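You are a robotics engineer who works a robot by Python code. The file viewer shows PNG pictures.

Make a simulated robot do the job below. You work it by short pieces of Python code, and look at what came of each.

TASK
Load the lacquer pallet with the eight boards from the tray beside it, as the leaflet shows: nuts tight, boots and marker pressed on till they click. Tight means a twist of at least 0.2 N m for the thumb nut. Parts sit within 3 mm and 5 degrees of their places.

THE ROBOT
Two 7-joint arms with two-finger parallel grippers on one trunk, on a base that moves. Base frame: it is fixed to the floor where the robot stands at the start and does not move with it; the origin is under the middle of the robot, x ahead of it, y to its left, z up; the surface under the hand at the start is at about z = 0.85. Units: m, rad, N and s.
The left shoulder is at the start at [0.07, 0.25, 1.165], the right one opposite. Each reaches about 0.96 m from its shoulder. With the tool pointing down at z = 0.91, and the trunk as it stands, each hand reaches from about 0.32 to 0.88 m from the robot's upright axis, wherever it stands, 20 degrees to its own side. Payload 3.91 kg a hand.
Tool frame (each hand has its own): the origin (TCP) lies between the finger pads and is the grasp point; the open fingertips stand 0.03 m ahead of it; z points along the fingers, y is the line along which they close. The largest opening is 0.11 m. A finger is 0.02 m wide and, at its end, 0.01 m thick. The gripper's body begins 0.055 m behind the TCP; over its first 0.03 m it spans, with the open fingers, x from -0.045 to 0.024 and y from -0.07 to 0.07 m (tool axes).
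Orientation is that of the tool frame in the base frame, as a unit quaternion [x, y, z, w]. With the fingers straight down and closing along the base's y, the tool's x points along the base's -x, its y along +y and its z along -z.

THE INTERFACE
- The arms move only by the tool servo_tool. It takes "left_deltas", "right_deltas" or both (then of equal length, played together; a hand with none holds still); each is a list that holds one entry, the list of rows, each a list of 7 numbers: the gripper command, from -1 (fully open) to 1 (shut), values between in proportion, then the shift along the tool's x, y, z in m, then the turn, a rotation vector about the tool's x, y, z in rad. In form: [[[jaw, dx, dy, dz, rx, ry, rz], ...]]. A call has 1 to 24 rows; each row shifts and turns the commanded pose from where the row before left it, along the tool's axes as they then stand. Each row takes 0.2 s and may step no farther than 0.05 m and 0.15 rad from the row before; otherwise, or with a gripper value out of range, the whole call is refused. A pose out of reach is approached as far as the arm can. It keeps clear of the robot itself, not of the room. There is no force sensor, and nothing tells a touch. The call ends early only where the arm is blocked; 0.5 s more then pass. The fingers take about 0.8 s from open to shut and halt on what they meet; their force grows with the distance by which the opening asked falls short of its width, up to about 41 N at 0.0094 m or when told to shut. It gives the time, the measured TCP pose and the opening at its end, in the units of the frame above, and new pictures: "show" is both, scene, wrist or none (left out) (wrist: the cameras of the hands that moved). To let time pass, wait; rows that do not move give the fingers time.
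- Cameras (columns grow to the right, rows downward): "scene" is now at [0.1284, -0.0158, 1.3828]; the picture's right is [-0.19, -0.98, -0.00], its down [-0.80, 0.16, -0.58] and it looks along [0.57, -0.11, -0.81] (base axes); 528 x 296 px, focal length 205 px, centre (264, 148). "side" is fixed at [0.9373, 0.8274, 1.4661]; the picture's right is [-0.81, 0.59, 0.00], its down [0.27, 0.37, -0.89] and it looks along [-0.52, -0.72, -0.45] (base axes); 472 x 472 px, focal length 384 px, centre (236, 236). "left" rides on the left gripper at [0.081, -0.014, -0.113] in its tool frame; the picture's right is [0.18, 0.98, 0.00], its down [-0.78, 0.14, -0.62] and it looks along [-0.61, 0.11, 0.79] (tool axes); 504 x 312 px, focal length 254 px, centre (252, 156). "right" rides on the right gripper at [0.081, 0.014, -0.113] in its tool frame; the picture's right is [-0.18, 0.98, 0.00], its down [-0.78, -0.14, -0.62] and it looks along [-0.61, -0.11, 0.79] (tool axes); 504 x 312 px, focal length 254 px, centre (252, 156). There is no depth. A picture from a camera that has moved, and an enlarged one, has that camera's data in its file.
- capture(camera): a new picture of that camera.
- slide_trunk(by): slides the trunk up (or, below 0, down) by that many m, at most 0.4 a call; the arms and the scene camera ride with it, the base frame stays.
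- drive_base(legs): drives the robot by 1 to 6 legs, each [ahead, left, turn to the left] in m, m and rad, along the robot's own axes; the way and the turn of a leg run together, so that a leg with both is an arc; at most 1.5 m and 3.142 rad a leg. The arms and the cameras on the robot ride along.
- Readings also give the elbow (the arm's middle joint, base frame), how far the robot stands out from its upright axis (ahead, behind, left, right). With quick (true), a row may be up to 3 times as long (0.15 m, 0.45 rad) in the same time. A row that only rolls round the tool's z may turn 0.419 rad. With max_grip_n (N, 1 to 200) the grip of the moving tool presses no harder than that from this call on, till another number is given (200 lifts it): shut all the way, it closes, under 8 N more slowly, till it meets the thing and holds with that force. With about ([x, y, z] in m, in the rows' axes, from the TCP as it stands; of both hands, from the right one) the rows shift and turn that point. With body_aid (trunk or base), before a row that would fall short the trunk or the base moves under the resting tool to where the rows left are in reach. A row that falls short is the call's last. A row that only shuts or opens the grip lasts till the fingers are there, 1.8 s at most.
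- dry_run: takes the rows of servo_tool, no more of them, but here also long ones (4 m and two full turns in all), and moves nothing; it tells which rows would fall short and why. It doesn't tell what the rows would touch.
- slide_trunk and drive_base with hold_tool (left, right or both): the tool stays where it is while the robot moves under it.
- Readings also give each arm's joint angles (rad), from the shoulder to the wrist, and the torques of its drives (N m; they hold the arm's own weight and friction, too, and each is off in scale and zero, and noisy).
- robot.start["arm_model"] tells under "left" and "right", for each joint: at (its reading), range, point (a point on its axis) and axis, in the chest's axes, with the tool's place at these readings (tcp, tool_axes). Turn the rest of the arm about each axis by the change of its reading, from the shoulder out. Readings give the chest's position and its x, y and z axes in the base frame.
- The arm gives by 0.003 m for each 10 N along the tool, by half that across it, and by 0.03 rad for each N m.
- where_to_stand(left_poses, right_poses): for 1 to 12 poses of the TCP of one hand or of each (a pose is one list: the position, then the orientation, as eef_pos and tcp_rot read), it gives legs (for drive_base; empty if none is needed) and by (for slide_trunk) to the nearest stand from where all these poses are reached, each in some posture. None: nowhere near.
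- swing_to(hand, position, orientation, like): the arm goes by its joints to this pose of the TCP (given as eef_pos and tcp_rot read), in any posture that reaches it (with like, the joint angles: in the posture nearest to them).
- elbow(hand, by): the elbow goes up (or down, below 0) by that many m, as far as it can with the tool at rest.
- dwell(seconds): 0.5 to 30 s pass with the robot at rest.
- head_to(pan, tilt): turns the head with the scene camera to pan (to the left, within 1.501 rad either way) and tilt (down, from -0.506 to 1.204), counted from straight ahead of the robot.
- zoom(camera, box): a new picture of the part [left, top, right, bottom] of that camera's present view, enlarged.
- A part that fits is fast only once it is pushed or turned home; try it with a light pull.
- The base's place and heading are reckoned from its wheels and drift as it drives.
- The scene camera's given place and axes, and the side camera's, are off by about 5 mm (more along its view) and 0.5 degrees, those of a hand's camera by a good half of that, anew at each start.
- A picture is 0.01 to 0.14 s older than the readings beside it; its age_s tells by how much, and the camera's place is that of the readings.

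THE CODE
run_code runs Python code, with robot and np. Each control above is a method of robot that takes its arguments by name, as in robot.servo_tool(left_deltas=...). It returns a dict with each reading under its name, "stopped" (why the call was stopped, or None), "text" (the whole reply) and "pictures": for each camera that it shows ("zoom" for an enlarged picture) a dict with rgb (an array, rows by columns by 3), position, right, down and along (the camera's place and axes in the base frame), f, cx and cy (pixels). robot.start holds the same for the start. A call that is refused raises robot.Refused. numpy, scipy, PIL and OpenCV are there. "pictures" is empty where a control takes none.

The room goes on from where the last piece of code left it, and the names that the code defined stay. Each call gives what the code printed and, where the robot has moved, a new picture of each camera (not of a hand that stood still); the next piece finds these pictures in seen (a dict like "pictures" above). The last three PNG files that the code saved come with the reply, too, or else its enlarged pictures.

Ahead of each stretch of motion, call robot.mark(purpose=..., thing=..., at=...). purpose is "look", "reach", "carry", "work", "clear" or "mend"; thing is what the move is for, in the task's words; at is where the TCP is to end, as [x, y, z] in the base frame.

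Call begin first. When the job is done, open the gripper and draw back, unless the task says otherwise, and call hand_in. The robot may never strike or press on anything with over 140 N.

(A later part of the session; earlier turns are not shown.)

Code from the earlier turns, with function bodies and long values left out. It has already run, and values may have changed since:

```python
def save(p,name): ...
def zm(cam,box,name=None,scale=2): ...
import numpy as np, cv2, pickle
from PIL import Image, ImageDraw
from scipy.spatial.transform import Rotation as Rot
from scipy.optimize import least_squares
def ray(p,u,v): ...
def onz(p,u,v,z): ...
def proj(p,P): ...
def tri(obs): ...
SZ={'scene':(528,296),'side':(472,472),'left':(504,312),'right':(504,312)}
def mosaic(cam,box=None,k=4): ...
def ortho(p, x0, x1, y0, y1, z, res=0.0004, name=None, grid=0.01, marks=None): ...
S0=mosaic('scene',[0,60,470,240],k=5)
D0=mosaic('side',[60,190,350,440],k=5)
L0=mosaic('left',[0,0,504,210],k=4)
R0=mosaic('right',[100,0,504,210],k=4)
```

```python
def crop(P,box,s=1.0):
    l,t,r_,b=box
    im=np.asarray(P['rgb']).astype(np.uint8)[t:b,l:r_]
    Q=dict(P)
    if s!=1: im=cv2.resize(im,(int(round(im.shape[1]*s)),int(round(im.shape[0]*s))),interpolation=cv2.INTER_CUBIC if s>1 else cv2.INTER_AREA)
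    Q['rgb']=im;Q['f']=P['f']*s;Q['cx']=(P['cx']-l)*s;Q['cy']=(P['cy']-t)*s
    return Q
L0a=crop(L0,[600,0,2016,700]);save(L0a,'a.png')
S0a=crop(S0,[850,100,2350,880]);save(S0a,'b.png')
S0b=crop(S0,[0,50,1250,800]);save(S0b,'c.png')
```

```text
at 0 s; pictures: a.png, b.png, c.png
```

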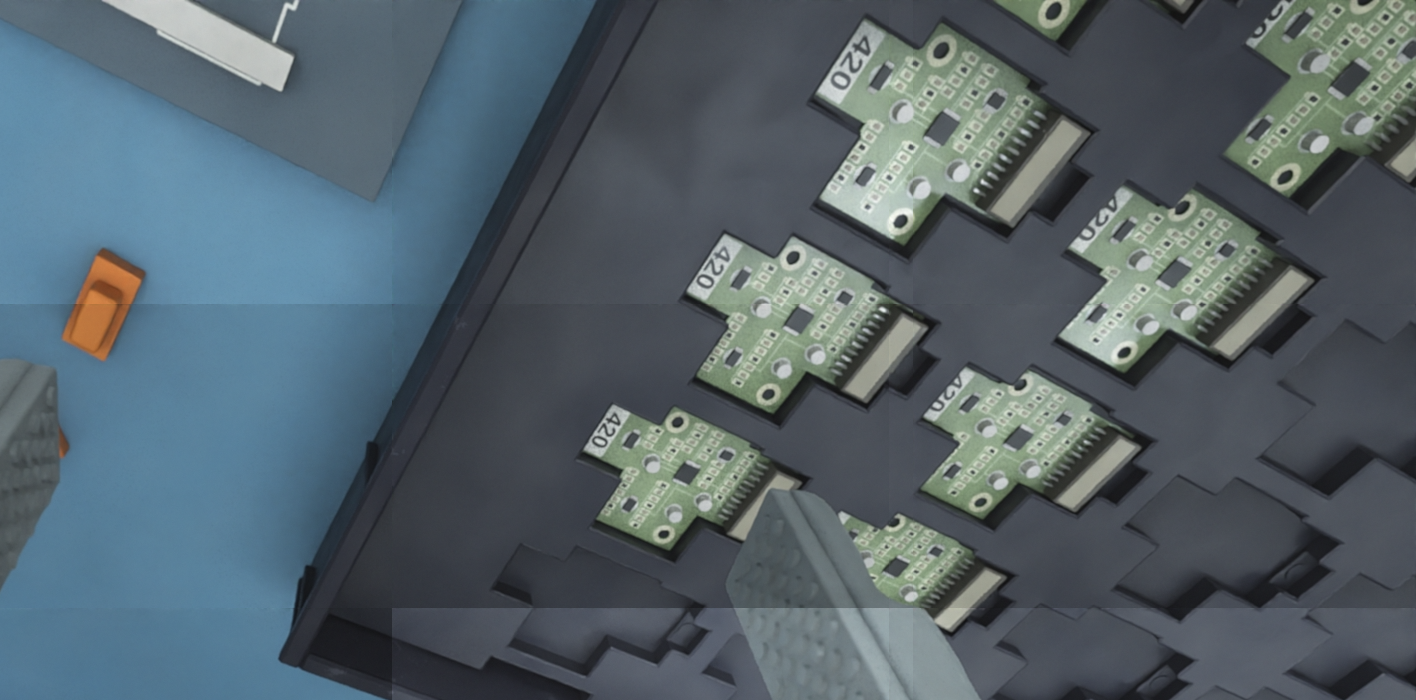

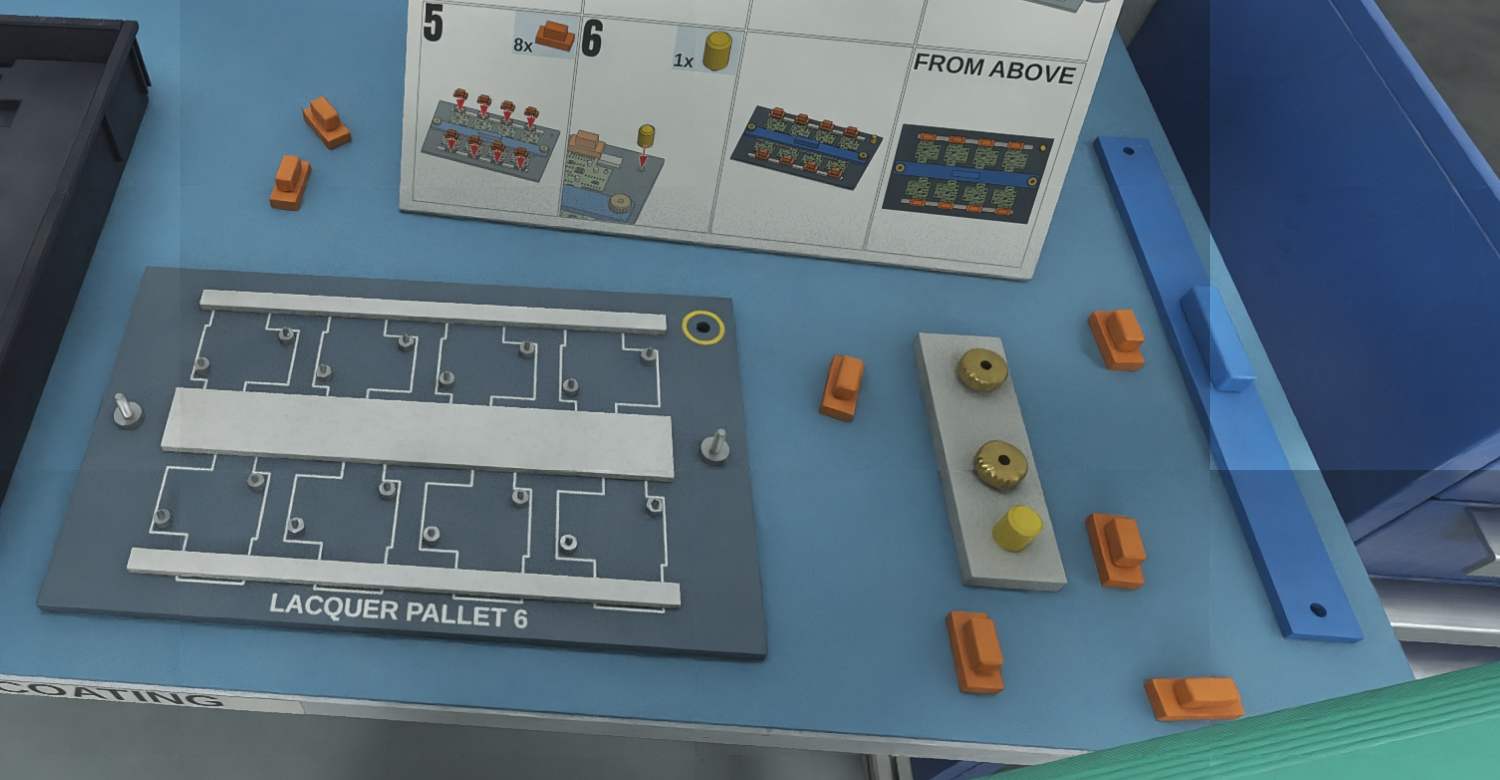

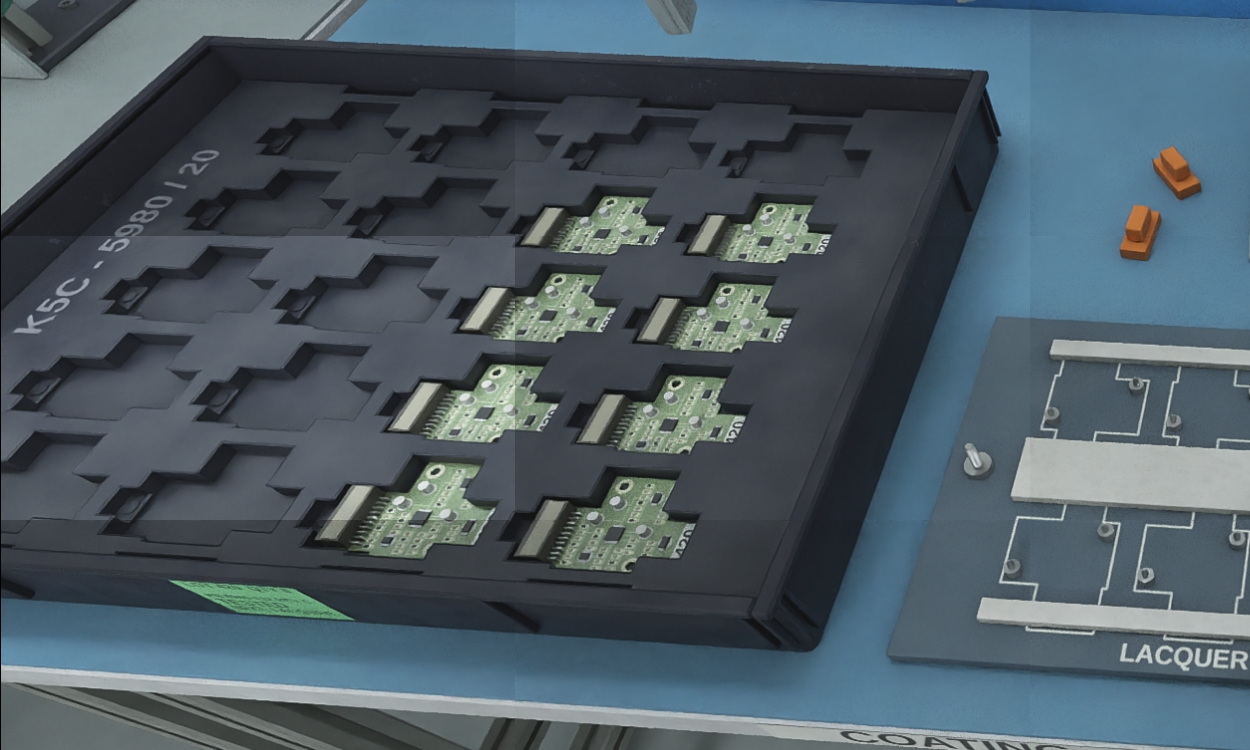

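```python
cams={'Sa':S0a,'Sb':S0b,'D':D0,'L':L0a,'R':R0}
grp={'Sa':0,'Sb':0,'D':1,'L':2,'R':3}
pts={
'mhole':[('Sa',703,327),('D',504,282),('R',1035,162)],
'pFR':[('Sa',731,298),('D',463,275),('R',964,226)],
'pFL':[('Sa',147,267),('L',375,200)],
'pNR':[('Sa',766,655),('D',786,221)],
'nutF':[('Sa',986,366),('D',498,160),('R',612,41)],
'nutN':[('Sa',1004,460),('D',584,149)],
'studR':[('Sa',721,432),('D',633,227)],
'studL':[('Sa',118,397),('D',796,497)],
'railFL':[('Sa',203,290),('D',616,537),('L',283,91)],
'barholeN':[('Sa',1318,609),('D',623,85)],
'A4h1':[('Sb',769,211),('L',663,534)],'A3h1':[('Sb',727,290),('L',768,394)],'A2h1':[('Sb',676,383),('L',900,220)],'A1h1':[('Sb',625,486),('L',1052,12)],
'B1h1':[('Sb',436,471),('L',1285,177)],'B2h1':[('Sb',496,372),('L',1124,352)],'B3h1':[('Sb',556,280),('L',981,501)],
'A4h2':[('D',626,771),('L',677,421)],'A3h2':[('D',784,729),('L',792,257)],'A2h2':[('D',936,690),('L',941,49)],
'A1c':[('Sb',616,534),('D',1055,681)],'A2c':[('Sb',668,425),('D',915,721),('L',941,128)],'A3c':[('Sb',720,326),('D',759,762),('L',799,320)],'A4c':[('Sb',765,241),('D',597,805),('L',686,472)],
'B1c':[('Sb',419,518),('D',1166,847),('L',1351,78)],'B2c':[('Sb',484,413),('D',1016,897),('L',1175,273)],'B3c':[('Sb',549,315),('D',844,948),('L',1018,438)],'B4c':[('Sb',603,233),('D',669,1001),('L',897,567)],
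'trayFR':[('Sb',988,71),('D',226,637),('L',279,659)],
}
def adj(P,d):
    Q=dict(P);R=Rot.from_rotvec(d[3:6]).as_matrix()
    Q['position']=np.array(P['position'])+d[:3]
    for k in('right','down','along'):Q[k]=R@np.array(P[k])
    return Q
names=list(pts)
X0=np.array([tri([(cams[c],u,v) for c,u,v in pts[n]])[0] for n in names])
sig=np.array([[.004]*3+[.006]*3]*2+[[.002]*3+[.004]*3]*2)
def res(x):
    d=x[:24].reshape(4,6);X=x[24:].reshape(-1,3);r=[(d/sig).ravel()]
    C={c:adj(cams[c],d[grp[c]]) for c in cams}
    for n,P in zip(names,X):
        for c,u,v in pts[n]: r.append((proj(C[c],P)-[u,v])/1.0)
    return np.concatenate(r)
s=least_squares(res,np.r_[np.zeros(24),X0.ravel()],loss='soft_l1')
dcam=s.x[:24].reshape(4,6);print(dcam)
PT=dict(zip(names,s.x[24:].reshape(-1,3)))
C={c:adj(cams[c],dcam[grp[c]]) for c in cams}
for n in names: print(n,PT[n],[np.round(np.linalg.norm(proj(C[c],PT[n])-[u,v]),1) for c,u,v in pts[n]])
```

```text
[[ 0.0065  0.0008 -0.0038  0.0015  0.0062 -0.0004]
 [ 0.0014  0.0009  0.0037 -0.0018  0.0007 -0.0033]
 [-0.0015 -0.0005  0.0008 -0.0044 -0.0009  0.0021]
 [ 0.      0.0001 -0.0008 -0.0003  0.0005  0.    ]]
mhole [ 0.4754 -0.2303  0.8591] [np.float64(0.3), np.float64(0.8), np.float64(0.4)]
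pFR [ 0.4942 -0.2556  0.8591] [np.float64(0.5), np.float64(0.6), np.float64(0.5)]
pFL [0.5921 0.1108 0.8588] [np.float64(0.8), np.float64(0.4)]
pNR [ 0.2723 -0.196   0.8582] [np.float64(0.2), np.float64(0.3)]
nutF [ 0.4058 -0.3793  0.8743] [np.float64(0.2), np.float64(0.0), np.float64(0.1)]
nutN [ 0.3455 -0.3586  0.8748] [np.float64(0.3), np.float64(0.4)]
studR [ 0.3887 -0.2071  0.8837] [np.float64(0.3), np.float64(0.3)]
studL [0.4771 0.1219 0.8837] [np.float64(0.4), np.float64(0.4)]
railFL [0.5606 0.0742 0.8657] [np.float64(0.3), np.float64(0.2), np.float64(0.2)]
barholeN [ 0.2395 -0.49    0.8564] [np.float64(0.2), np.float64(0.3)]
A4h1 [0.7034 0.258  0.8752] [np.float64(0.8), np.float64(0.5)]
A3h1 [0.631  0.2753 0.8788] [np.float64(0.2), np.float64(0.1)]
A2h1 [0.5594 0.2946 0.8798] [np.float64(0.2), np.float64(0.1)]
A1h1 [0.4917 0.3124 0.8783] [np.float64(0.3), np.float64(0.2)]
B1h1 [0.5221 0.4187 0.8793] [np.float64(0.6), np.float64(0.4)]
B2h1 [0.5899 0.4032 0.8788] [np.float64(0.6), np.float64(0.4)]
B3h1 [0.661  0.3839 0.8788] [np.float64(1.2), np.float64(0.7)]
A4h2 [0.6492 0.2441 0.8782] [np.float64(0.7), np.float64(0.5)]
A3h2 [0.5789 0.2628 0.8786] [np.float64(0.0), np.float64(0.0)]
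A2h2 [0.5076 0.2827 0.879 ] [np.float64(0.4), np.float64(0.2)]
A1c [0.4599 0.3107 0.8795] [np.float64(0.6), np.float64(0.6)]
A2c [0.529  0.2943 0.8796] [np.float64(0.6), np.float64(0.6), np.float64(0.7)]
A3c [0.6002 0.2748 0.8795] [np.float64(0.4), np.float64(0.3), np.float64(0.5)]
A4c [0.6702 0.2555 0.8792] [np.float64(0.5), np.float64(0.2), np.float64(0.4)]
B1c [0.4911 0.4179 0.8801] [np.float64(0.3), np.float64(0.5), np.float64(0.1)]
B2c [0.5588 0.402  0.8798] [np.float64(0.4), np.float64(0.7), np.float64(0.5)]
B3c [0.6303 0.382  0.8798] [np.float64(0.7), np.float64(0.6), np.float64(0.5)]
B4c [0.6985 0.3637 0.8797] [np.float64(1.7), np.float64(0.3), np.float64(0.5)]
trayFR [0.7708 0.0996 0.916 ] [np.float64(0.5), np.float64(0.1), np.float64(0.2)]
at 0 s; pictures: none, as the robot has not moved
```

```python
S0c=adj(S0,dcam[0]);D0c=adj(D0,dcam[1]);L0c=adj(L0,dcam[2]);R0c=adj(R0,dcam[3])
O=(PT['studL']+PT['studR'])/2;O[2]=0
bb=PT['studL']-PT['studR'];TH=np.arctan2(bb[1],bb[0])-np.pi/2
print(O,np.degrees(TH),np.linalg.norm(bb))
def Rz(t): return Rot.from_rotvec([0,0,t]).as_matrix()
def W(p): return O+np.asarray(p,float)@Rz(TH).T     # pallet frame -> base
def Pf(p): return (np.asarray(p,float)-O)@Rz(TH)
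def orthoP(p,x0,x1,y0,y1,z,res=0.0002,name=None,grid=0.01,marks=None,lines=None,ret=False):
    xs=x1-(np.arange(int(round((x1-x0)/res)))+0.5)*res;ys=y1-(np.arange(int(round((y1-y0)/res)))+0.5)*res
    X,Y=np.meshgrid(xs,ys,indexing='ij')
    uv=proj(p,W(np.stack([X,Y,np.full_like(X,z)],-1)))-0.5
    im=cv2.remap(np.asarray(p['rgb']).astype(np.uint8),uv[...,0].astype(np.float32),uv[...,1].astype(np.float32),cv2.INTER_CUBIC)
    if name or ret:
        I=Image.fromarray(im);d=ImageDraw.Draw(I)
        if grid:
            for x in np.arange(np.ceil(x0/grid)*grid,x1,grid):
                v=(x1-x)/res;d.line([(0,v),(8,v)],fill=(255,255,0));d.text((10,v-5),'%.0f'%(x*1000),fill=(255,255,0))
            for y in np.arange(np.ceil(y0/grid)*grid,y1,grid):
                u=(y1-y)/res;d.line([(u,0),(u,8)],fill=(255,255,0));d.text((u-9,10),'%.0f'%(y*1000),fill=(255,255,0))
        for m in (marks if marks is not None else []):
            u=(y1-m[1])/res;v=(x1-m[0])/res
            d.line([(u-5,v),(u+5,v)],fill=(255,0,0));d.line([(u,v-5),(u,v+5)],fill=(255,0,0))
        for ln in (lines or []):
            d.line([((y1-m[1])/res,(x1-m[0])/res) for m in ln],fill=(255,0,255))
        if name: I.save(name)
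        if ret: return np.array(I)
    return im
for n in names: print(n,Pf(PT[n]))
orthoP(S0c,-0.125,0.125,-0.2,0.2,0.859,res=0.0003,name='a.png');
orthoP(L0c,-0.03,0.19,0.3,0.55,0.8785,res=0.0002,name='b.png');
orthoP(D0c,-0.12,0.19,0.3,0.55,0.8785,res=0.00025,name='c.png');
```

```text
[ 0.4329 -0.0426  0.    ] -15.031631358926314 0.3406141666589943
mhole [ 0.0897 -0.1703  0.8591]
pFR [ 0.1144 -0.1898  0.8591]
pFL [0.114  0.1895 0.8588]
pNR [-0.1154 -0.1898  0.8582]
nutF [ 0.0612 -0.3322  0.8743]
nutN [-0.0024 -0.3279  0.8748]
studR [-0.     -0.1703  0.8837]
studL [0.     0.1703 0.8837]
railFL [0.093  0.1459 0.8657]
barholeN [-0.0707 -0.4823  0.8564]
A4h1 [0.1833 0.3604 0.8752]
A3h1 [0.1089 0.3584 0.8788]
A2h1 [0.0347 0.3585 0.8798]
A1h1 [-0.0353  0.3581  0.8783]
B1h1 [-0.0335  0.4686  0.8793]
B2h1 [0.036  0.4713 0.8788]
B3h1 [0.1097 0.4711 0.8788]
A4h2 [0.1345 0.3329 0.8782]
A3h2 [0.0617 0.3328 0.8786]
A2h2 [-0.0123  0.3336  0.879 ]
A1c [-0.0656  0.3483  0.8795]
A2c [0.0054 0.3503 0.8796]
A3c [0.0792 0.3499 0.8795]
A4c [0.1518 0.3495 0.8792]
B1c [-0.0633  0.4599  0.8801]
B2c [0.0062 0.462  0.8798]
B3c [0.0805 0.4613 0.8798]
B4c [0.1511 0.4612 0.8797]
trayFR [0.2894 0.225  0.916 ]
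at 0 s; pictures: a.png, b.png, c.png
```

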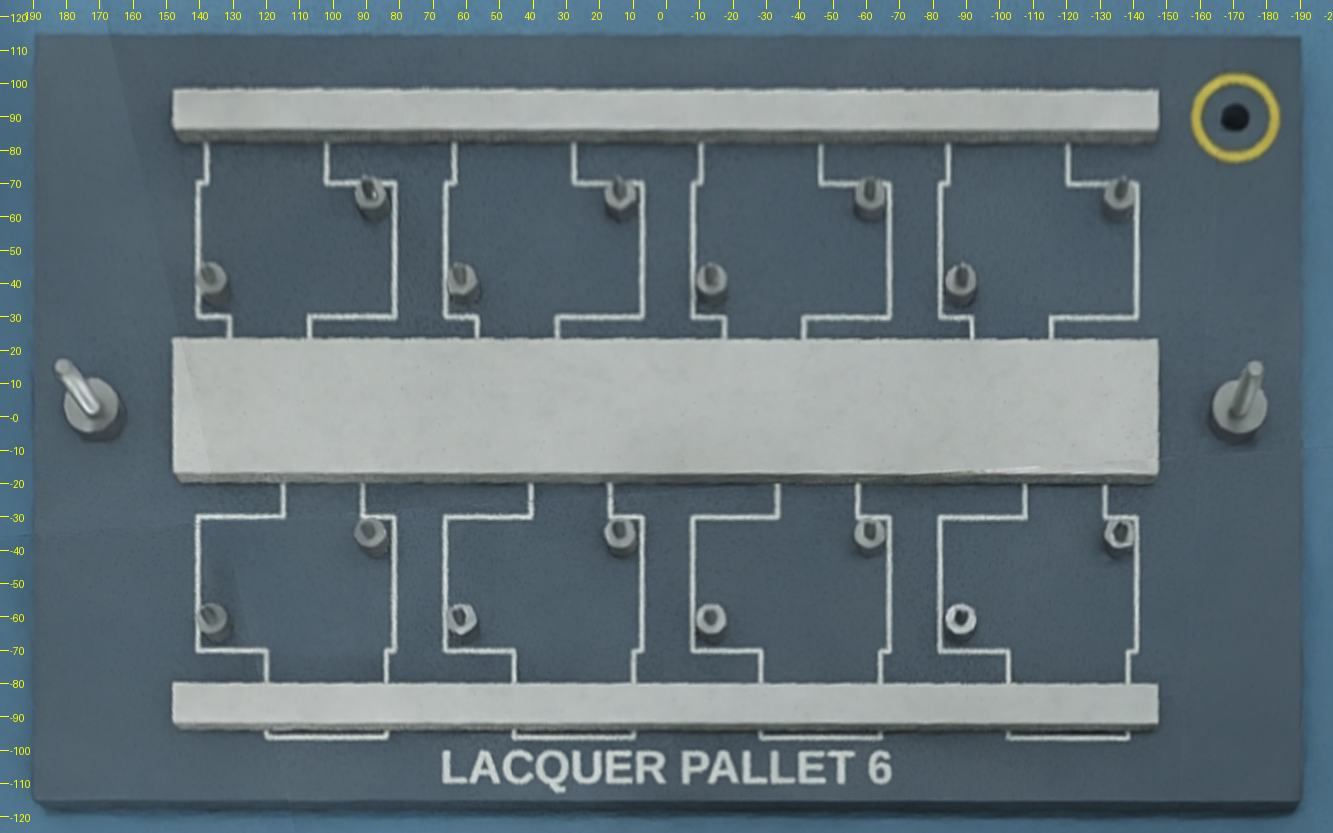

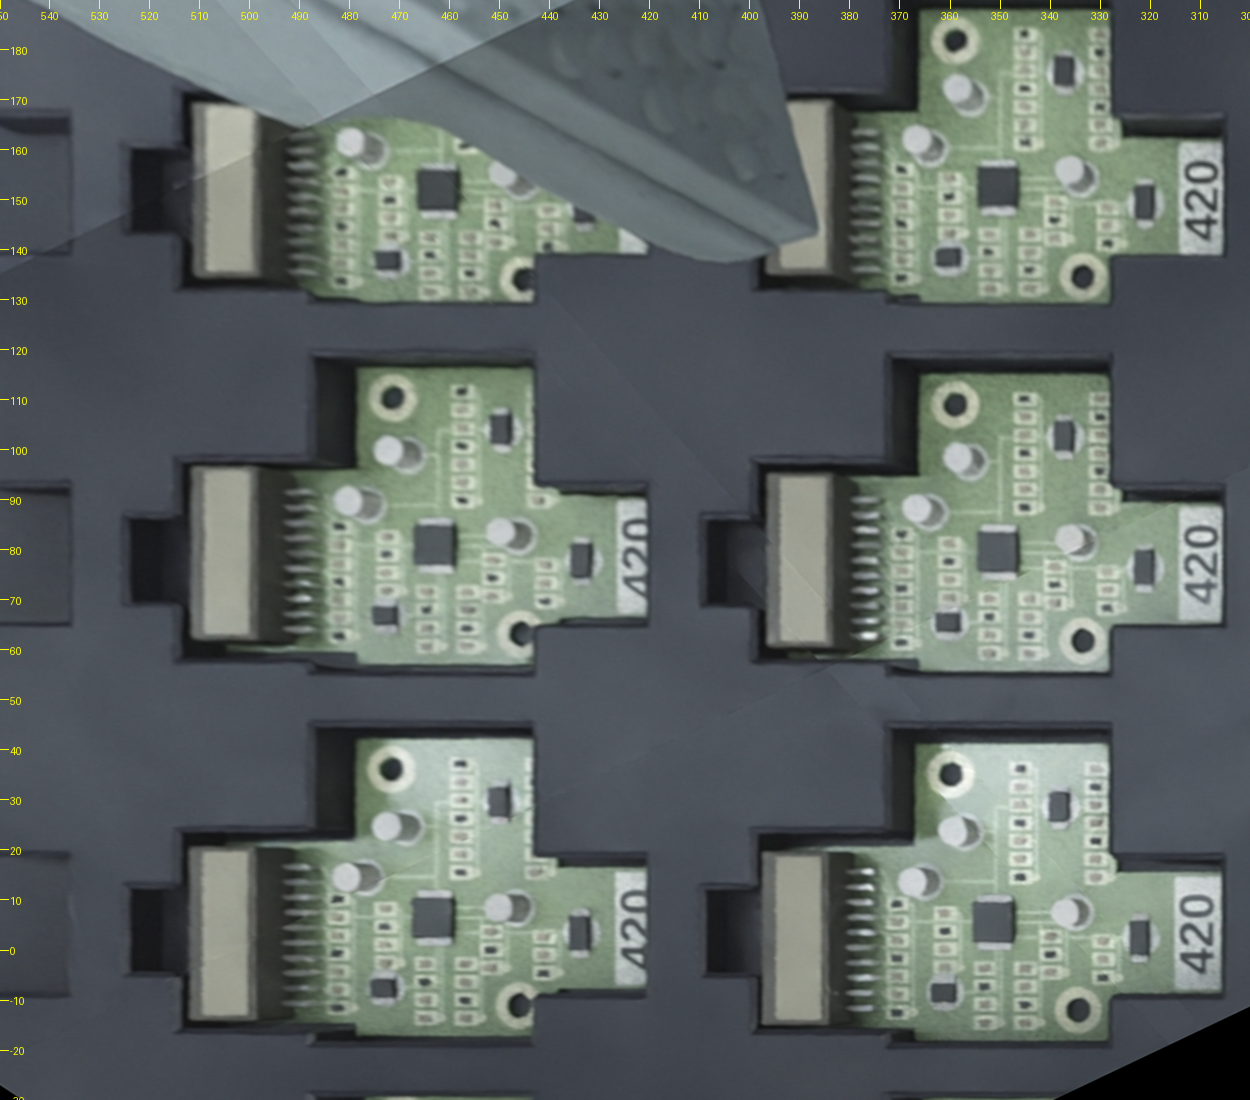

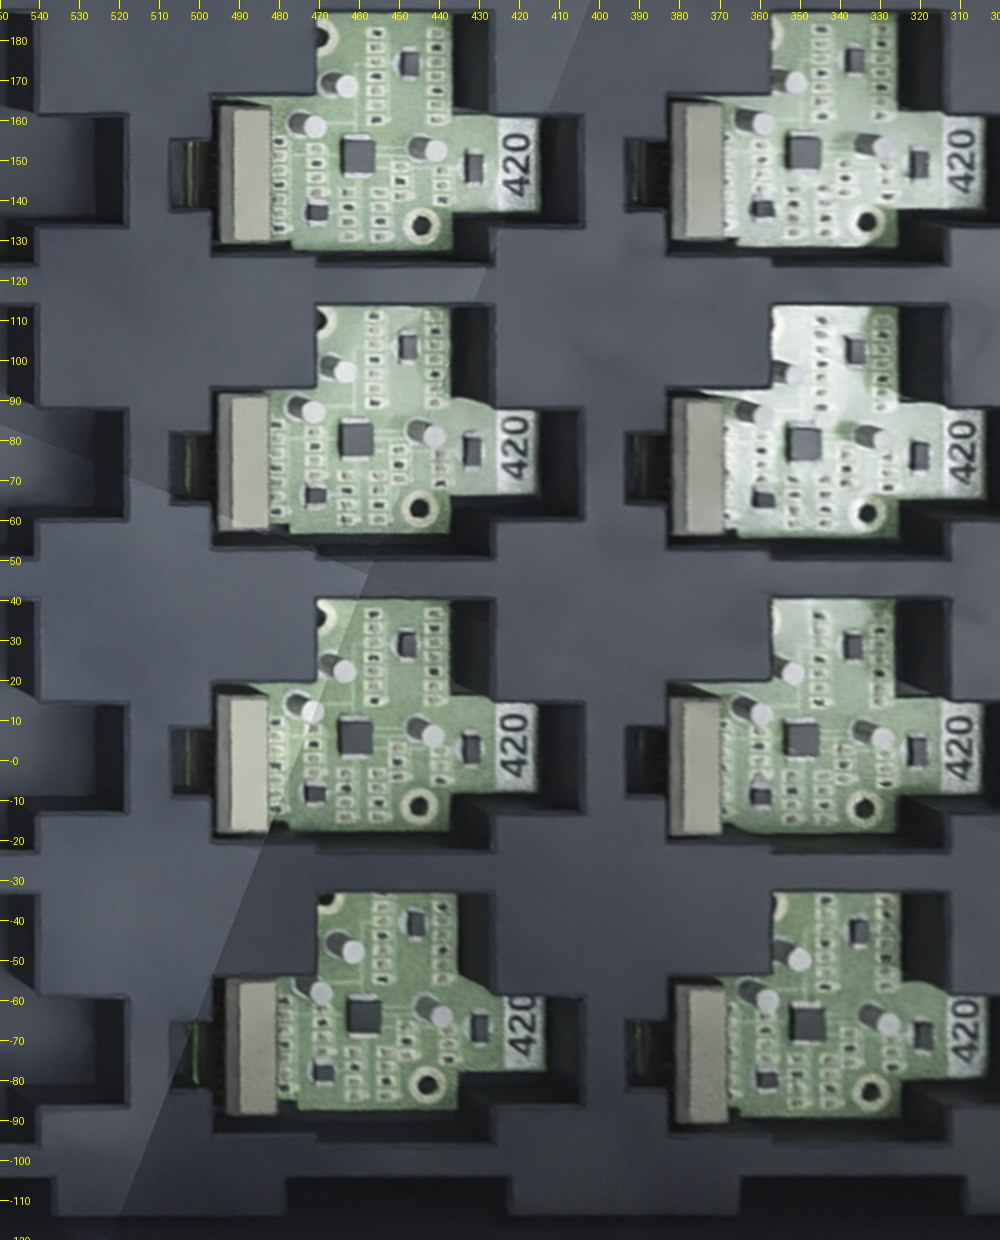

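```python
def zoomat(cam,P,half,d=None,name=None,scale=2):
    base=robot.capture(camera=cam)['pictures'][cam]
    b=adj(base,d) if d is not None else base
    u,v=proj(b,P);Wd,H=SZ[cam]
    hw=half;hh=half*H/Wd
    l=int(np.clip(u-hw,0,Wd-2*hw));t=int(np.clip(v-hh,0,H-2*hh))
    z=robot.zoom(camera=cam,box=[l,t,int(l+2*hw),int(t+2*hh)])['pictures']['zoom']
    if d is not None: z=adj(z,d)
    z=crop(z,[0,0,z['rgb'].shape[1],z['rgb'].shape[0]],scale)
    if name: save(z,name)
    return z
Pq=W([0.005,0.385,0.884])
z1=zoomat('left',Pq,40,dcam[2],'a.png',2.5)
z2=zoomat('side',Pq,30,dcam[1],'b.png',2.2)
z3=zoomat('scene',Pq,30,dcam[0],'c.png',2.5)
```

```text
at 0 s; pictures: a.png, b.png, c.png
```

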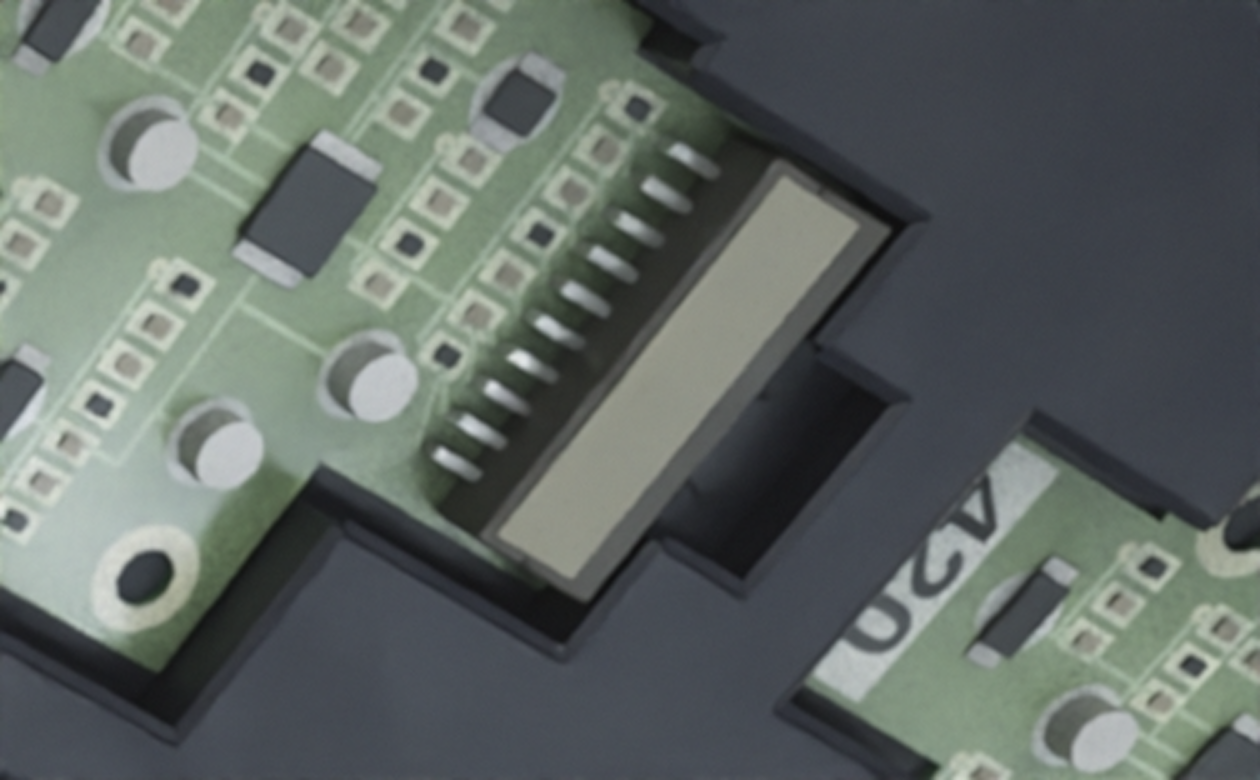

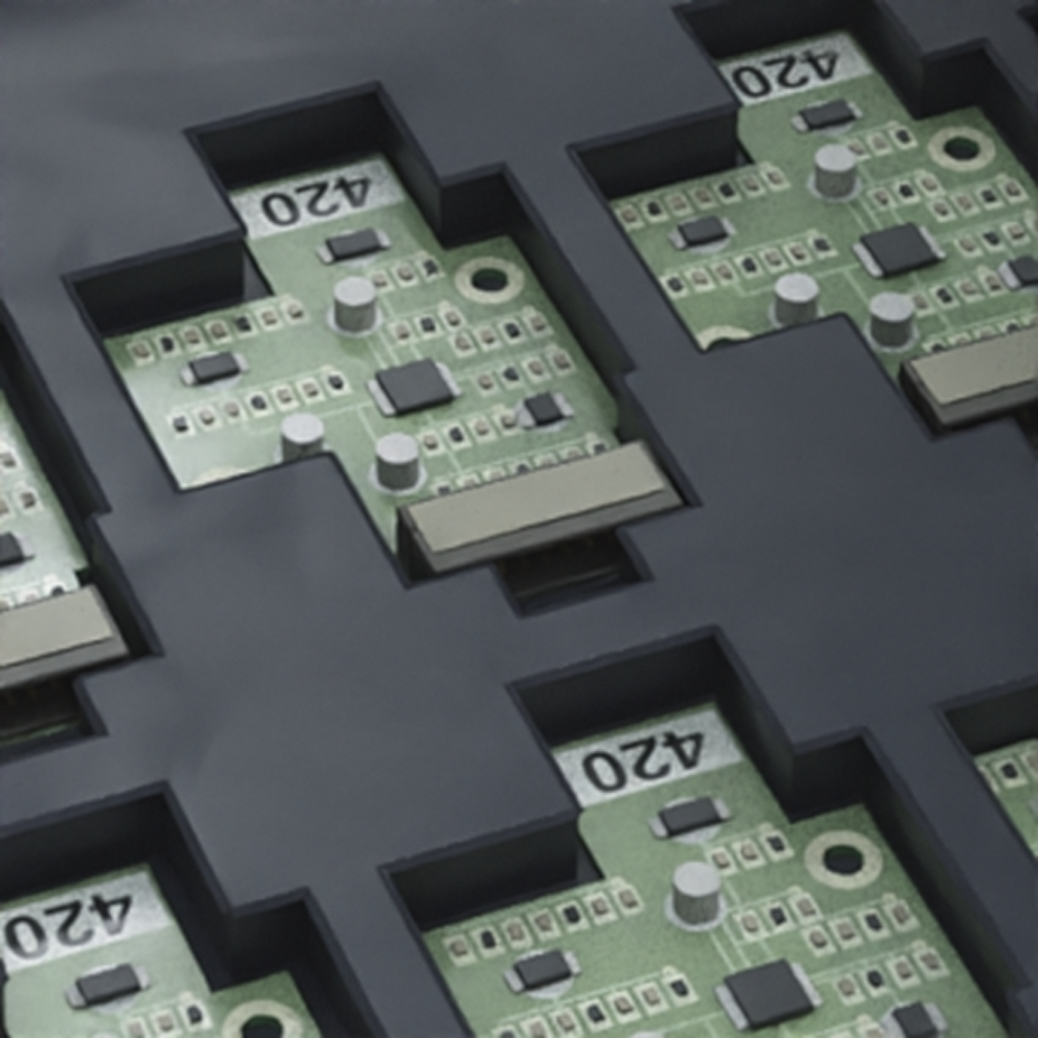

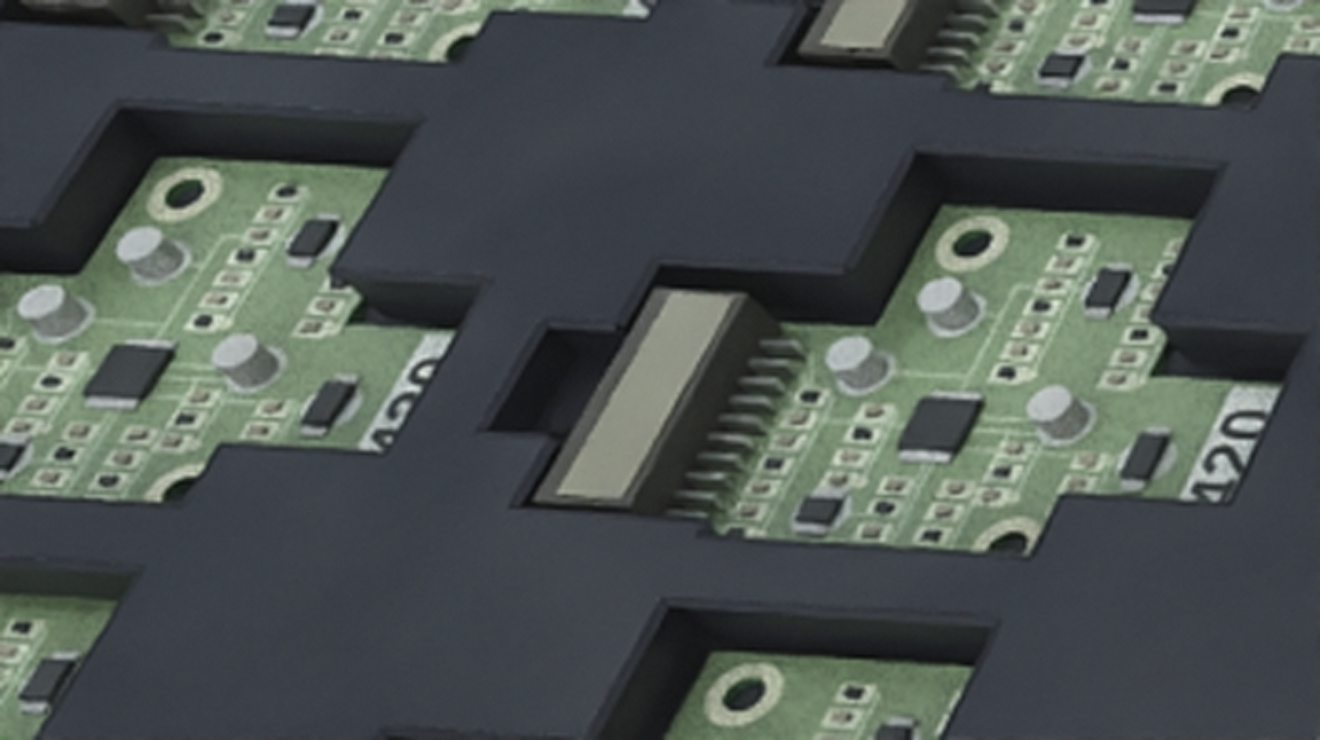

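```python
def T(*obs):
    X,e=tri(obs);return np.round(Pf(X)*1000,1),e
print('conn beige near-inner',T((z1,787,175),(z2,640,443),(z3,622,501)))
print('conn beige near-outer',T((z1,859,225),(z2,672,489),(z3,557,496)))
print('conn beige far-inner',T((z1,497,532),(z2,409,508),(z3,741,295)))
print('conn beige far-outer',T((z1,571,580),(z2,436,553),(z3,672,291)))
print('conn body near-outer',T((z1,891,231),(z2,684,503),(z3,533,501)))
print('conn body far-outer',T((z1,584,600),(z2,438,572),(z3,654,289)))
print('conn body far-inner',T((z1,481,538),(z2,400,508),(z3,749,293)))
print('notch near-outer',T((z1,911,399),(z2,654,579),(z3,480,432)))
print('notch far-outer',T((z1,743,597),(z2,520,616),(z3,545,324)))
print('pocket near-outer',T((z1,932,216),(z2,702,505),(z3,509,509)))
print('pocket far-outer',T((z1,565,661),(z2,407,587),(z3,656,265)))
print('wing far',T((z1,177,745),(z2,180,491),(z3,914,152)))
print('hole1',T((z1,146,577),(z3,972,243)))
print('cap',T((z1,383,387),(z2,397,447),(z3,850,353)))
print('cap2',T((z1,229,455),(z2,302,429),(z3,941,295)))
print('cap3',T((z1,162,155),(z2,355,292),(z3,1049,403)))
print('chip',T((z1,310,208),(z2,413,385),(z3,941,427)))
print('conn base inner far',T((z1,436,508),(z3,781,324)))
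print('pin tip far',T((z1,436,453),(z3,803,347)))
```

```text
conn beige near-inner (array([-13.7, 379.7, 888. ]), [0.4, 0.1, 0.4])
conn beige near-outer (array([-13.7, 388.5, 887.8]), [0.4, 0.6, 0.4])
conn beige far-inner (array([ 18.3, 379.5, 887.7]), [0.3, 0.4, 0.6])
conn beige far-outer (array([ 18.4, 388.5, 888. ]), [0.2, 0.4, 0.4])
conn body near-outer (array([-14.4, 391.4, 887.6]), [0.3, 0.3, 0.3])
conn body far-outer (array([ 19.1, 391.3, 887.5]), [0.3, 0.3, 0.1])
conn body far-inner (array([ 19.2, 378.9, 887.4]), [0.3, 0.3, 0.5])
notch near-outer (array([ -5.1, 402.9, 888.3]), [0.4, 0.2, 0.5])
notch far-outer (array([ 12.7, 402.9, 888.1]), [0.6, 0.2, 0.5])
pocket near-outer (array([-16.3, 393.1, 888.3]), [0.2, 0.0, 0.3])
pocket far-outer (array([ 23.5, 393.1, 887.7]), [0.7, 0.3, 0.7])
wing far (array([ 44. , 367. , 887.8]), [0.8, 0.3, 0.8])
hole1 (array([ 35.1, 359.7, 878.5]), [0.2, 0.2])
cap (array([ 13.4, 364.4, 883.3]), [0.2, 0.1, 0.3])
cap2 (array([ 23.5, 356.5, 883.1]), [0.2, 0.1, 0.2])
cap3 (array([  7.5, 334.5, 883.2]), [0.1, 0.1, 0.1])
chip (array([  5.3, 350.3, 879.5]), [0.3, 0.2, 0.3])
conn base inner far (array([ 19.2, 378. , 880.2]), [0.1, 0.1])
pin tip far (array([ 15.9, 374.1, 880.1]), [0.6, 0.6])
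at 0 s; pictures: none, as the robot has not moved
```

```python
st=robot.start
def Tm(st,h):
    return np.array(st[h+'_eef_pos']),Rot.from_quat(st[h+'_tcp_rot']).as_matrix()
pL,RL=Tm(st,'left');pR,RR=Tm(st,'right')
f1=zoomat('side',pL+RL@[0,0,0.01],30,dcam[1],'a.png',2)
f2=zoomat('scene',pL+RL@[0,-0.06,0.01],30,dcam[0],'b.png',2)
f3=zoomat('scene',pR+RR@[0,0.06,0.01],35,dcam[0],'c.png',2)
```

```text
at 0 s; pictures: a.png, b.png, c.png
```

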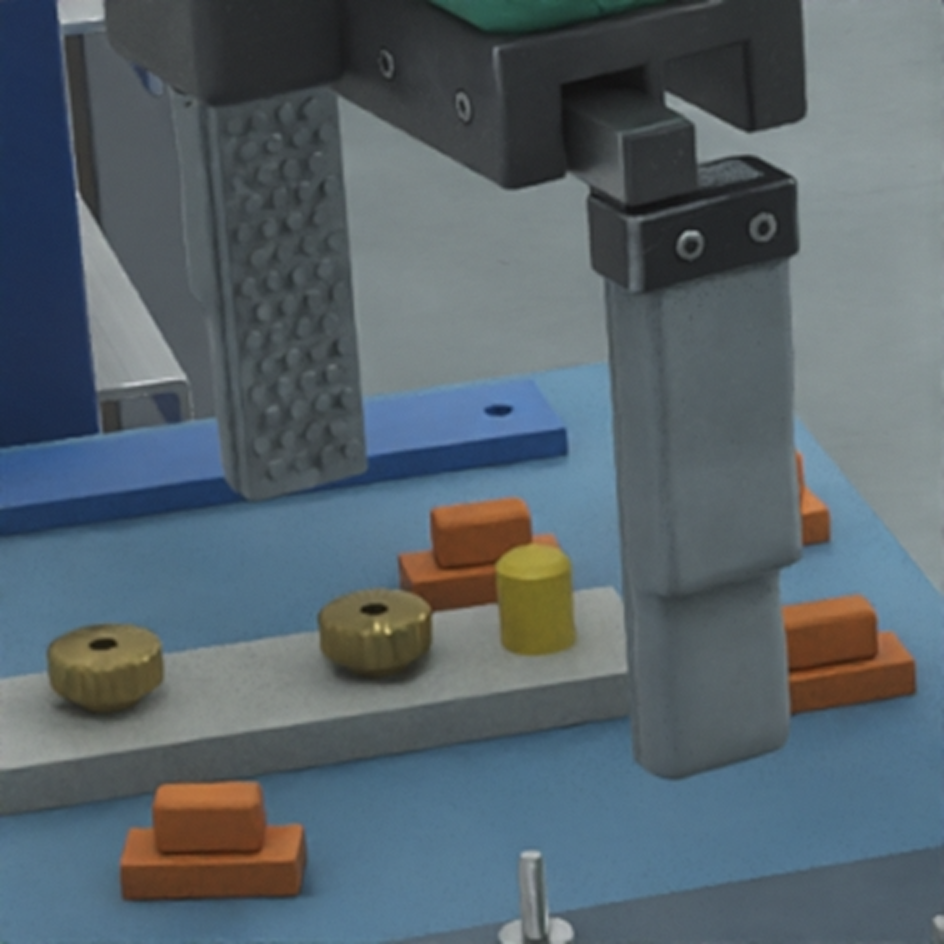

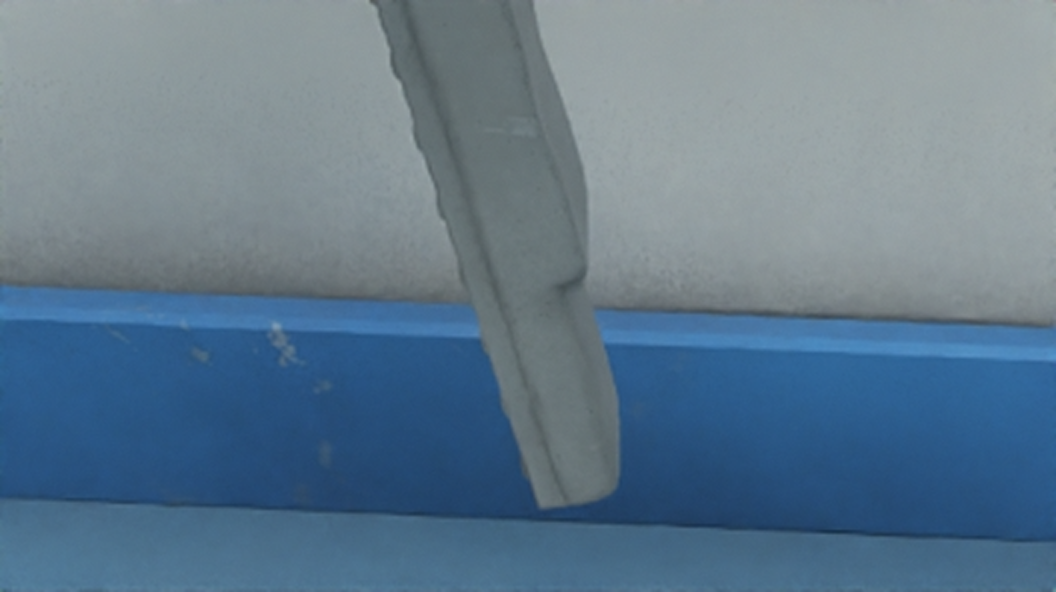

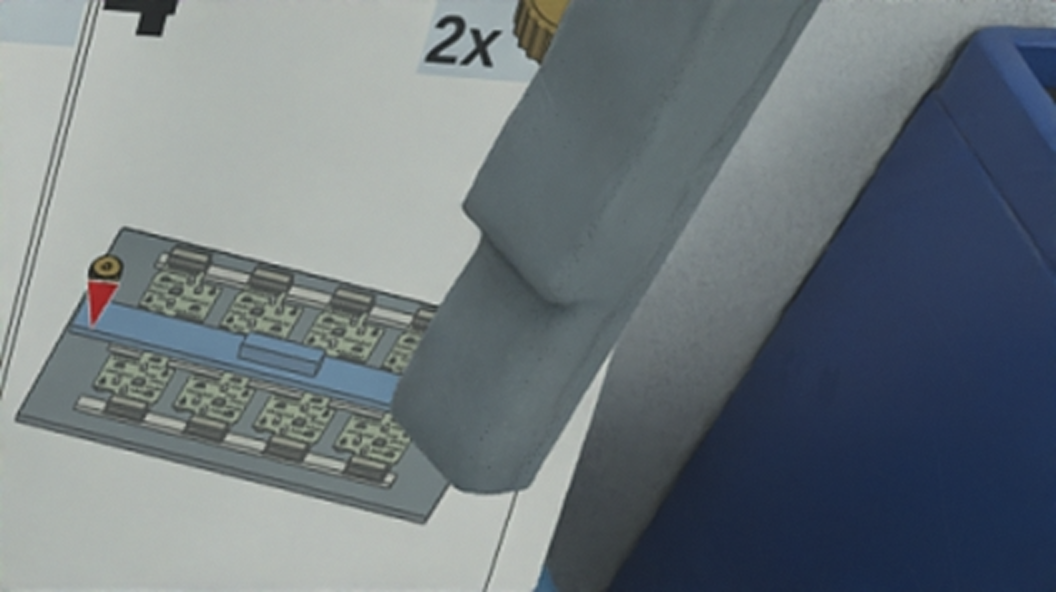

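```python
AM=robot.start['arm_model']
def fk(h,q,chest_p,chest_R=np.eye(3),full=False):
    m=AM[h];R=np.eye(3);t=np.zeros(3);pp=[];ax=[]
    for i in range(7):
        a=np.array(m['axis'][i]);a=a/np.linalg.norm(a);p=np.array(m['point'][i])
        pp.append(R@p+t);ax.append(R@a)
        Ri=Rot.from_rotvec(a*(q[i]-m['at'][i])).as_matrix()
        t=R@(p-Ri@p)+t;R=R@Ri
    P=R@np.array(m['tcp'])+t;Rt=R@np.array(m['tool_axes']).T
    if full: return chest_p+chest_R@P,chest_R@Rt,[chest_p+chest_R@x for x in pp],[chest_R@x for x in ax]
    return chest_p+chest_R@P,chest_R@Rt
cp=np.array(st['chest position']);cR=np.array(st['chest axes']).T
print(fk('left',st['left_joint angles'],cp,cR),pL)
def ik(h,P,R,q0,chest_p,chest_R=np.eye(3),wc=0.02):
    rg=np.array(AM[h]['range']);q=np.array(q0,float);mid=rg.mean(1);hw=(rg[:,1]-rg[:,0])/2
    for it in range(80):
        p,r,pp,ax=fk(h,q,chest_p,chest_R,True)
        e=np.r_[P-p,0.3*Rot.from_matrix(R@r.T).as_rotvec()]
        J=np.array([np.r_[np.cross(ax[i],p-pp[i]),0.3*ax[i]] for i in range(7)]).T
        Jp=J.T@np.linalg.inv(J@J.T+1e-4*np.eye(6))
        g=-((q-mid)/hw)**7*0.3
        dq=Jp@e+(np.eye(7)-Jp@J)@g
        dq*=min(1,0.3/max(1e-9,np.abs(dq).max()))
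        q=np.clip(q+dq,rg[:,0],rg[:,1])
        if np.abs(dq).max()<1e-3:break
    return q,np.linalg.norm(e),np.min(np.minimum(q-rg[:,0],rg[:,1]-q)),pp[3]
RD=np.array([[-1,0,0],[0,1,0],[0,0,-1.]])
def Rtool(yaw,tilt=0):
    """yaw in deg in the pallet frame (0: closing along b, camera towards the robot); tilt>0 brings the camera over the tip"""
    return Rz(TH+np.radians(yaw))@RD@Rot.from_rotvec([0,np.radians(tilt),0]).as_matrix()
print(Rtool(0,30)@[0.081,0,-0.143])
def chain(h,seq,q0,chest_p):
    q=q0;out=[]
    for n,P,y,tl in seq:
        R=Rtool(y,tl);q,e,m,el=ik(h,W(P)-R@[0,0,0.03],R,q,chest_p)
        out.append('%s e%.3f m%.2f %s el%s'%(n,e,m,np.round(q,2),np.round(el,2)))
    return out
for dz in (0,0.15):
  for tl in (30,-30):
    print('dz',dz,'tilt',tl)
    seq=[('A1',[-.07,.385,.882],0,tl),('B4',[.15,.497,.882],0,tl),('m',[.088,.25,.9],-45,tl),('F1',[.088,.12,.87],-90,tl),('F4',[.088,-.103,.87],-90,tl),('m',[0,.1,.9],0,tl),('m',[0,.1,.9],45,tl),('N1',[-.088,.103,.87],90,tl),('N4',[-.088,-.12,.87],90,tl)]
    print('\n'.join(chain('left',seq,st['left_joint angles'],cp+[0,0,dz])))
```

```text
(array([0.5612, 0.1203, 1.1405]), array([[-1.    ,  0.0001,  0.0018],
       [ 0.0001,  1.    , -0.0005],
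       [-0.0018, -0.0005, -1.    ]])) [0.5657 0.1186 1.1392]
[ 0.0013 -0.0004  0.1643]
dz 0 tilt 30
A1 e0.000 m0.27 [ 1.64  0.96 -1.9   1.79 -1.32  1.74 -2.59] el[0.32 0.57 1.17]
B4 e0.097 m0.00 [ 1.51  0.38 -1.84  0.48 -1.43  1.9  -3.  ] el[0.45 0.38 1.14]
m e0.039 m0.00 [ 1.69  0.37 -1.94  1.48 -1.42  1.78 -3.  ] el[0.45 0.38 1.2 ]
F1 e0.140 m0.00 [ 1.75  0.09 -2.06  1.64 -1.59  1.59 -3.  ] el[0.47 0.27 1.23]
F4 e0.126 m0.00 [ 1.59 -0.39 -1.9   1.19 -1.56  1.77 -3.  ] el[0.43 0.08 1.17]
m e0.000 m0.41 [ 1.63  0.34 -1.84  1.66 -1.09  1.6  -2.15] el[0.45 0.37 1.18]
m e0.000 m0.64 [ 1.5   0.57 -1.67  1.8  -1.14  1.37 -1.46] el[0.42 0.45 1.14]
N1 e0.000 m0.22 [ 1.2   0.88 -1.5   2.29 -1.65  1.09 -0.49] el[0.32 0.55 1.07]
N4 e0.000 m0.38 [ 1.22  0.24 -1.59  2.14 -1.93  1.14  0.05] el[0.44 0.33 1.03]
dz 0 tilt -30
A1 e0.000 m0.14 [ 1.04  1.49 -1.35  2.37 -2.18  0.99 -2.37] el[0.12 0.65 1.14]
B4 e0.000 m0.21 [ 1.52  1.07 -1.74  1.6  -1.78  0.86 -2.79] el[0.28 0.59 1.15]
m e0.059 m0.00 [ 1.55  0.96 -1.74  1.96 -1.63  0.88 -3.  ] el[0.31 0.57 1.16]
F1 e0.285 m0.00 [ 1.11  0.61 -1.22  1.75 -1.56  1.33 -3.  ] el[0.38 0.47 1.02]
F4 e0.173 m0.00 [ 1.35  0.19 -1.58  1.64 -1.57  1.05 -3.  ] el[0.46 0.31 1.08]
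m e0.000 m0.17 [ 1.58  0.54 -1.84  2.34 -2.27  1.4  -1.48] el[0.42 0.44 1.16]
m e0.000 m0.34 [ 1.82  0.21 -2.02  2.18 -1.91  1.52 -0.63] el[0.45 0.32 1.26]
N1 e0.000 m0.37 [ 1.8   0.1  -2.07  2.14 -1.55  1.57  0.15] el[0.46 0.27 1.25]
N4 e0.001 m0.00 [ 1.65 -0.4  -1.89  1.66 -1.42  1.73  0.2 ] el[0.43 0.08 1.19]
dz 0.15 tilt 30
A1 e0.000 m0.35 [ 1.28  0.88 -1.81  1.62 -1.53  1.59 -2.65] el[0.33 0.55 1.23]
B4 e0.102 m0.00 [ 1.27  0.23 -1.71  0.17 -1.58  1.73 -3.  ] el[0.44 0.37 1.2 ]
m e0.045 m0.00 [ 1.44  0.31 -1.99  1.32 -1.58  1.62 -3.  ] el[0.45 0.35 1.26]
F1 e0.130 m0.00 [ 1.53 -0.   -2.23  1.46 -1.72  1.41 -3.  ] el[0.47 0.23 1.29]
F4 e0.153 m0.00 [ 1.3  -0.4  -2.04  0.97 -1.76  1.64 -3.  ] el[0.42 0.08 1.21]
m e0.000 m0.47 [ 1.32  0.31 -1.82  1.51 -1.36  1.54 -2.21] el[0.44 0.35 1.21]
m e0.000 m0.70 [ 1.19  0.53 -1.64  1.65 -1.39  1.31 -1.57] el[0.4  0.43 1.18]
N1 e0.000 m0.43 [ 0.85  0.83 -1.49  2.08 -1.9   0.99 -0.66] el[0.29 0.53 1.13]
N4 e0.000 m0.57 [ 0.89  0.28 -1.64  1.94 -2.19  1.07 -0.17] el[0.37 0.34 1.07]
dz 0.15 tilt -30
A1 e0.000 m0.29 [ 0.58  1.33 -1.24  2.17 -2.57  0.8  -2.25] el[0.14 0.63 1.22]
B4 e0.000 m0.27 [ 1.36  0.95 -1.91  1.43 -1.86  0.56 -2.73] el[0.31 0.57 1.26]
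m e0.033 m0.00 [ 1.59  0.79 -2.23  1.8  -1.74  0.42 -3.  ] el[0.36 0.52 1.31]
F1 e0.336 m0.00 [ 1.05  0.58 -1.49  1.57 -1.57  1.04 -3.  ] el[0.37 0.45 1.14]
F4 e0.213 m0.00 [ 1.24  0.13 -1.82  1.46 -1.59  0.79 -3.  ] el[0.45 0.28 1.18]
m e0.000 m0.20 [ 1.24  0.52 -1.94  2.16 -2.66  1.32 -1.5 ] el[0.4  0.43 1.19]
m e0.000 m0.46 [ 1.44  0.21 -2.11  2.01 -2.28  1.55 -0.62] el[0.46 0.32 1.25]
N1 e0.000 m0.38 [ 1.39  0.12 -2.14  1.95 -1.92  1.63  0.13] el[0.46 0.28 1.23]
N4 e0.000 m0.03 [ 1.21 -0.37 -2.    1.48 -1.82  1.78  0.14] el[0.41 0.09 1.18]
at 0 s; pictures: none, as the robot has not moved
```

```python
def drawtool(P,p,R,w,name,s=1):
    I=Image.fromarray(np.asarray(P['rgb']).astype(np.uint8));d=ImageDraw.Draw(I)
    for sg in(-1,1):
        c=[[.01,0,-.04],[.01,0,.03],[-.01,0,.03],[-.01,0,-.04]]
        for off in (0,.01):
            q=[p+R@(np.array(x)+[0,sg*(w/2+off),0]) for x in c]
            d.line([tuple(x) for x in proj(P,q)],fill=(255,0,0) if off==0 else (255,255,0))
        d.line([tuple(x) for x in proj(P,[p+R@[.01,sg*w/2,.03],p+R@[.01,sg*(w/2+.01),.03]])],fill=(255,255,0))
    I.save(name)
fa=zoomat('left',pL+RL@[0,-0.058,0.015],50,None,None,2)
fb=zoomat('left',pL+RL@[0,0.058,0.015],50,None,None,2)
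drawtool(fa,pL,RL,0.1101,'a.png');drawtool(fb,pL,RL,0.1101,'b.png')
FING_L_open=(fa,fb,pL,RL,0.1101)
fc=zoomat('right',pR+RR@[0,-0.058,0.015],50,None,None,2)
fd=zoomat('right',pR+RR@[0,0.058,0.015],50,None,None,2)
FING_R_open=(fc,fd,pR,RR,0.1099)
for tl in (30,):
    seq=[('A1',[-.07,.385,.882],0,tl),('B1',[-.07,.497,.882],0,tl),('A2',[.003,.385,.882],0,tl),('B2',[.003,.497,.882],0,tl),('m',[0,.3,.95],45,tl),('N1',[-.088,.103,.87],90,tl),('N4',[-.088,-.12,.87],90,tl),('F4',[.088,-.103,.87],90,tl),('F1',[.088,.12,.87],90,tl),('m',[.088,.25,.95],135,tl),('A3',[.076,.385,.882],180,tl),('B4',[.15,.497,.882],180,tl)]
    print('\n'.join(chain('left',seq,st['left_joint angles'],cp)))
```

```text
A1 e0.000 m0.27 [ 1.64  0.96 -1.9   1.79 -1.32  1.74 -2.59] el[0.32 0.57 1.17]
B1 e0.000 m0.12 [ 1.65  1.06 -1.93  1.6  -1.4   1.79 -2.88] el[0.28 0.59 1.18]
A2 e0.000 m0.25 [ 1.63  0.79 -1.9   1.54 -1.29  1.76 -2.68] el[0.36 0.52 1.18]
B2 e0.000 m0.05 [ 1.63  0.87 -1.92  1.34 -1.37  1.8  -2.96] el[0.34 0.54 1.17]
m e0.000 m0.42 [ 1.67  0.89 -1.78  1.7  -1.02  1.58 -1.85] el[0.33 0.55 1.19]
N1 e0.000 m0.22 [ 1.21  0.89 -1.51  2.29 -1.64  1.08 -0.49] el[0.32 0.55 1.07]
N4 e0.000 m0.38 [ 1.22  0.24 -1.59  2.14 -1.93  1.14  0.05] el[0.44 0.33 1.03]
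F4 e0.000 m0.59 [ 1.29  0.19 -1.52  1.64 -1.62  1.11 -0.44] el[0.45 0.31 1.06]
F1 e0.000 m0.77 [ 1.27  0.64 -1.45  1.74 -1.43  1.18 -0.82] el[0.39 0.48 1.07]
m e0.000 m0.54 [ 1.38  0.97 -1.41  1.97 -1.63  1.1  -0.06] el[0.31 0.57 1.12]
A3 e0.000 m0.51 [ 1.27  1.14 -1.47  2.01 -2.09  1.05  0.71] el[0.25 0.61 1.11]
B4 e0.000 m0.92 [ 1.31  1.07 -1.45  1.6  -1.85  0.96  0.32] el[0.27 0.59 1.11]
at 0 s; pictures: a.png, b.png
```

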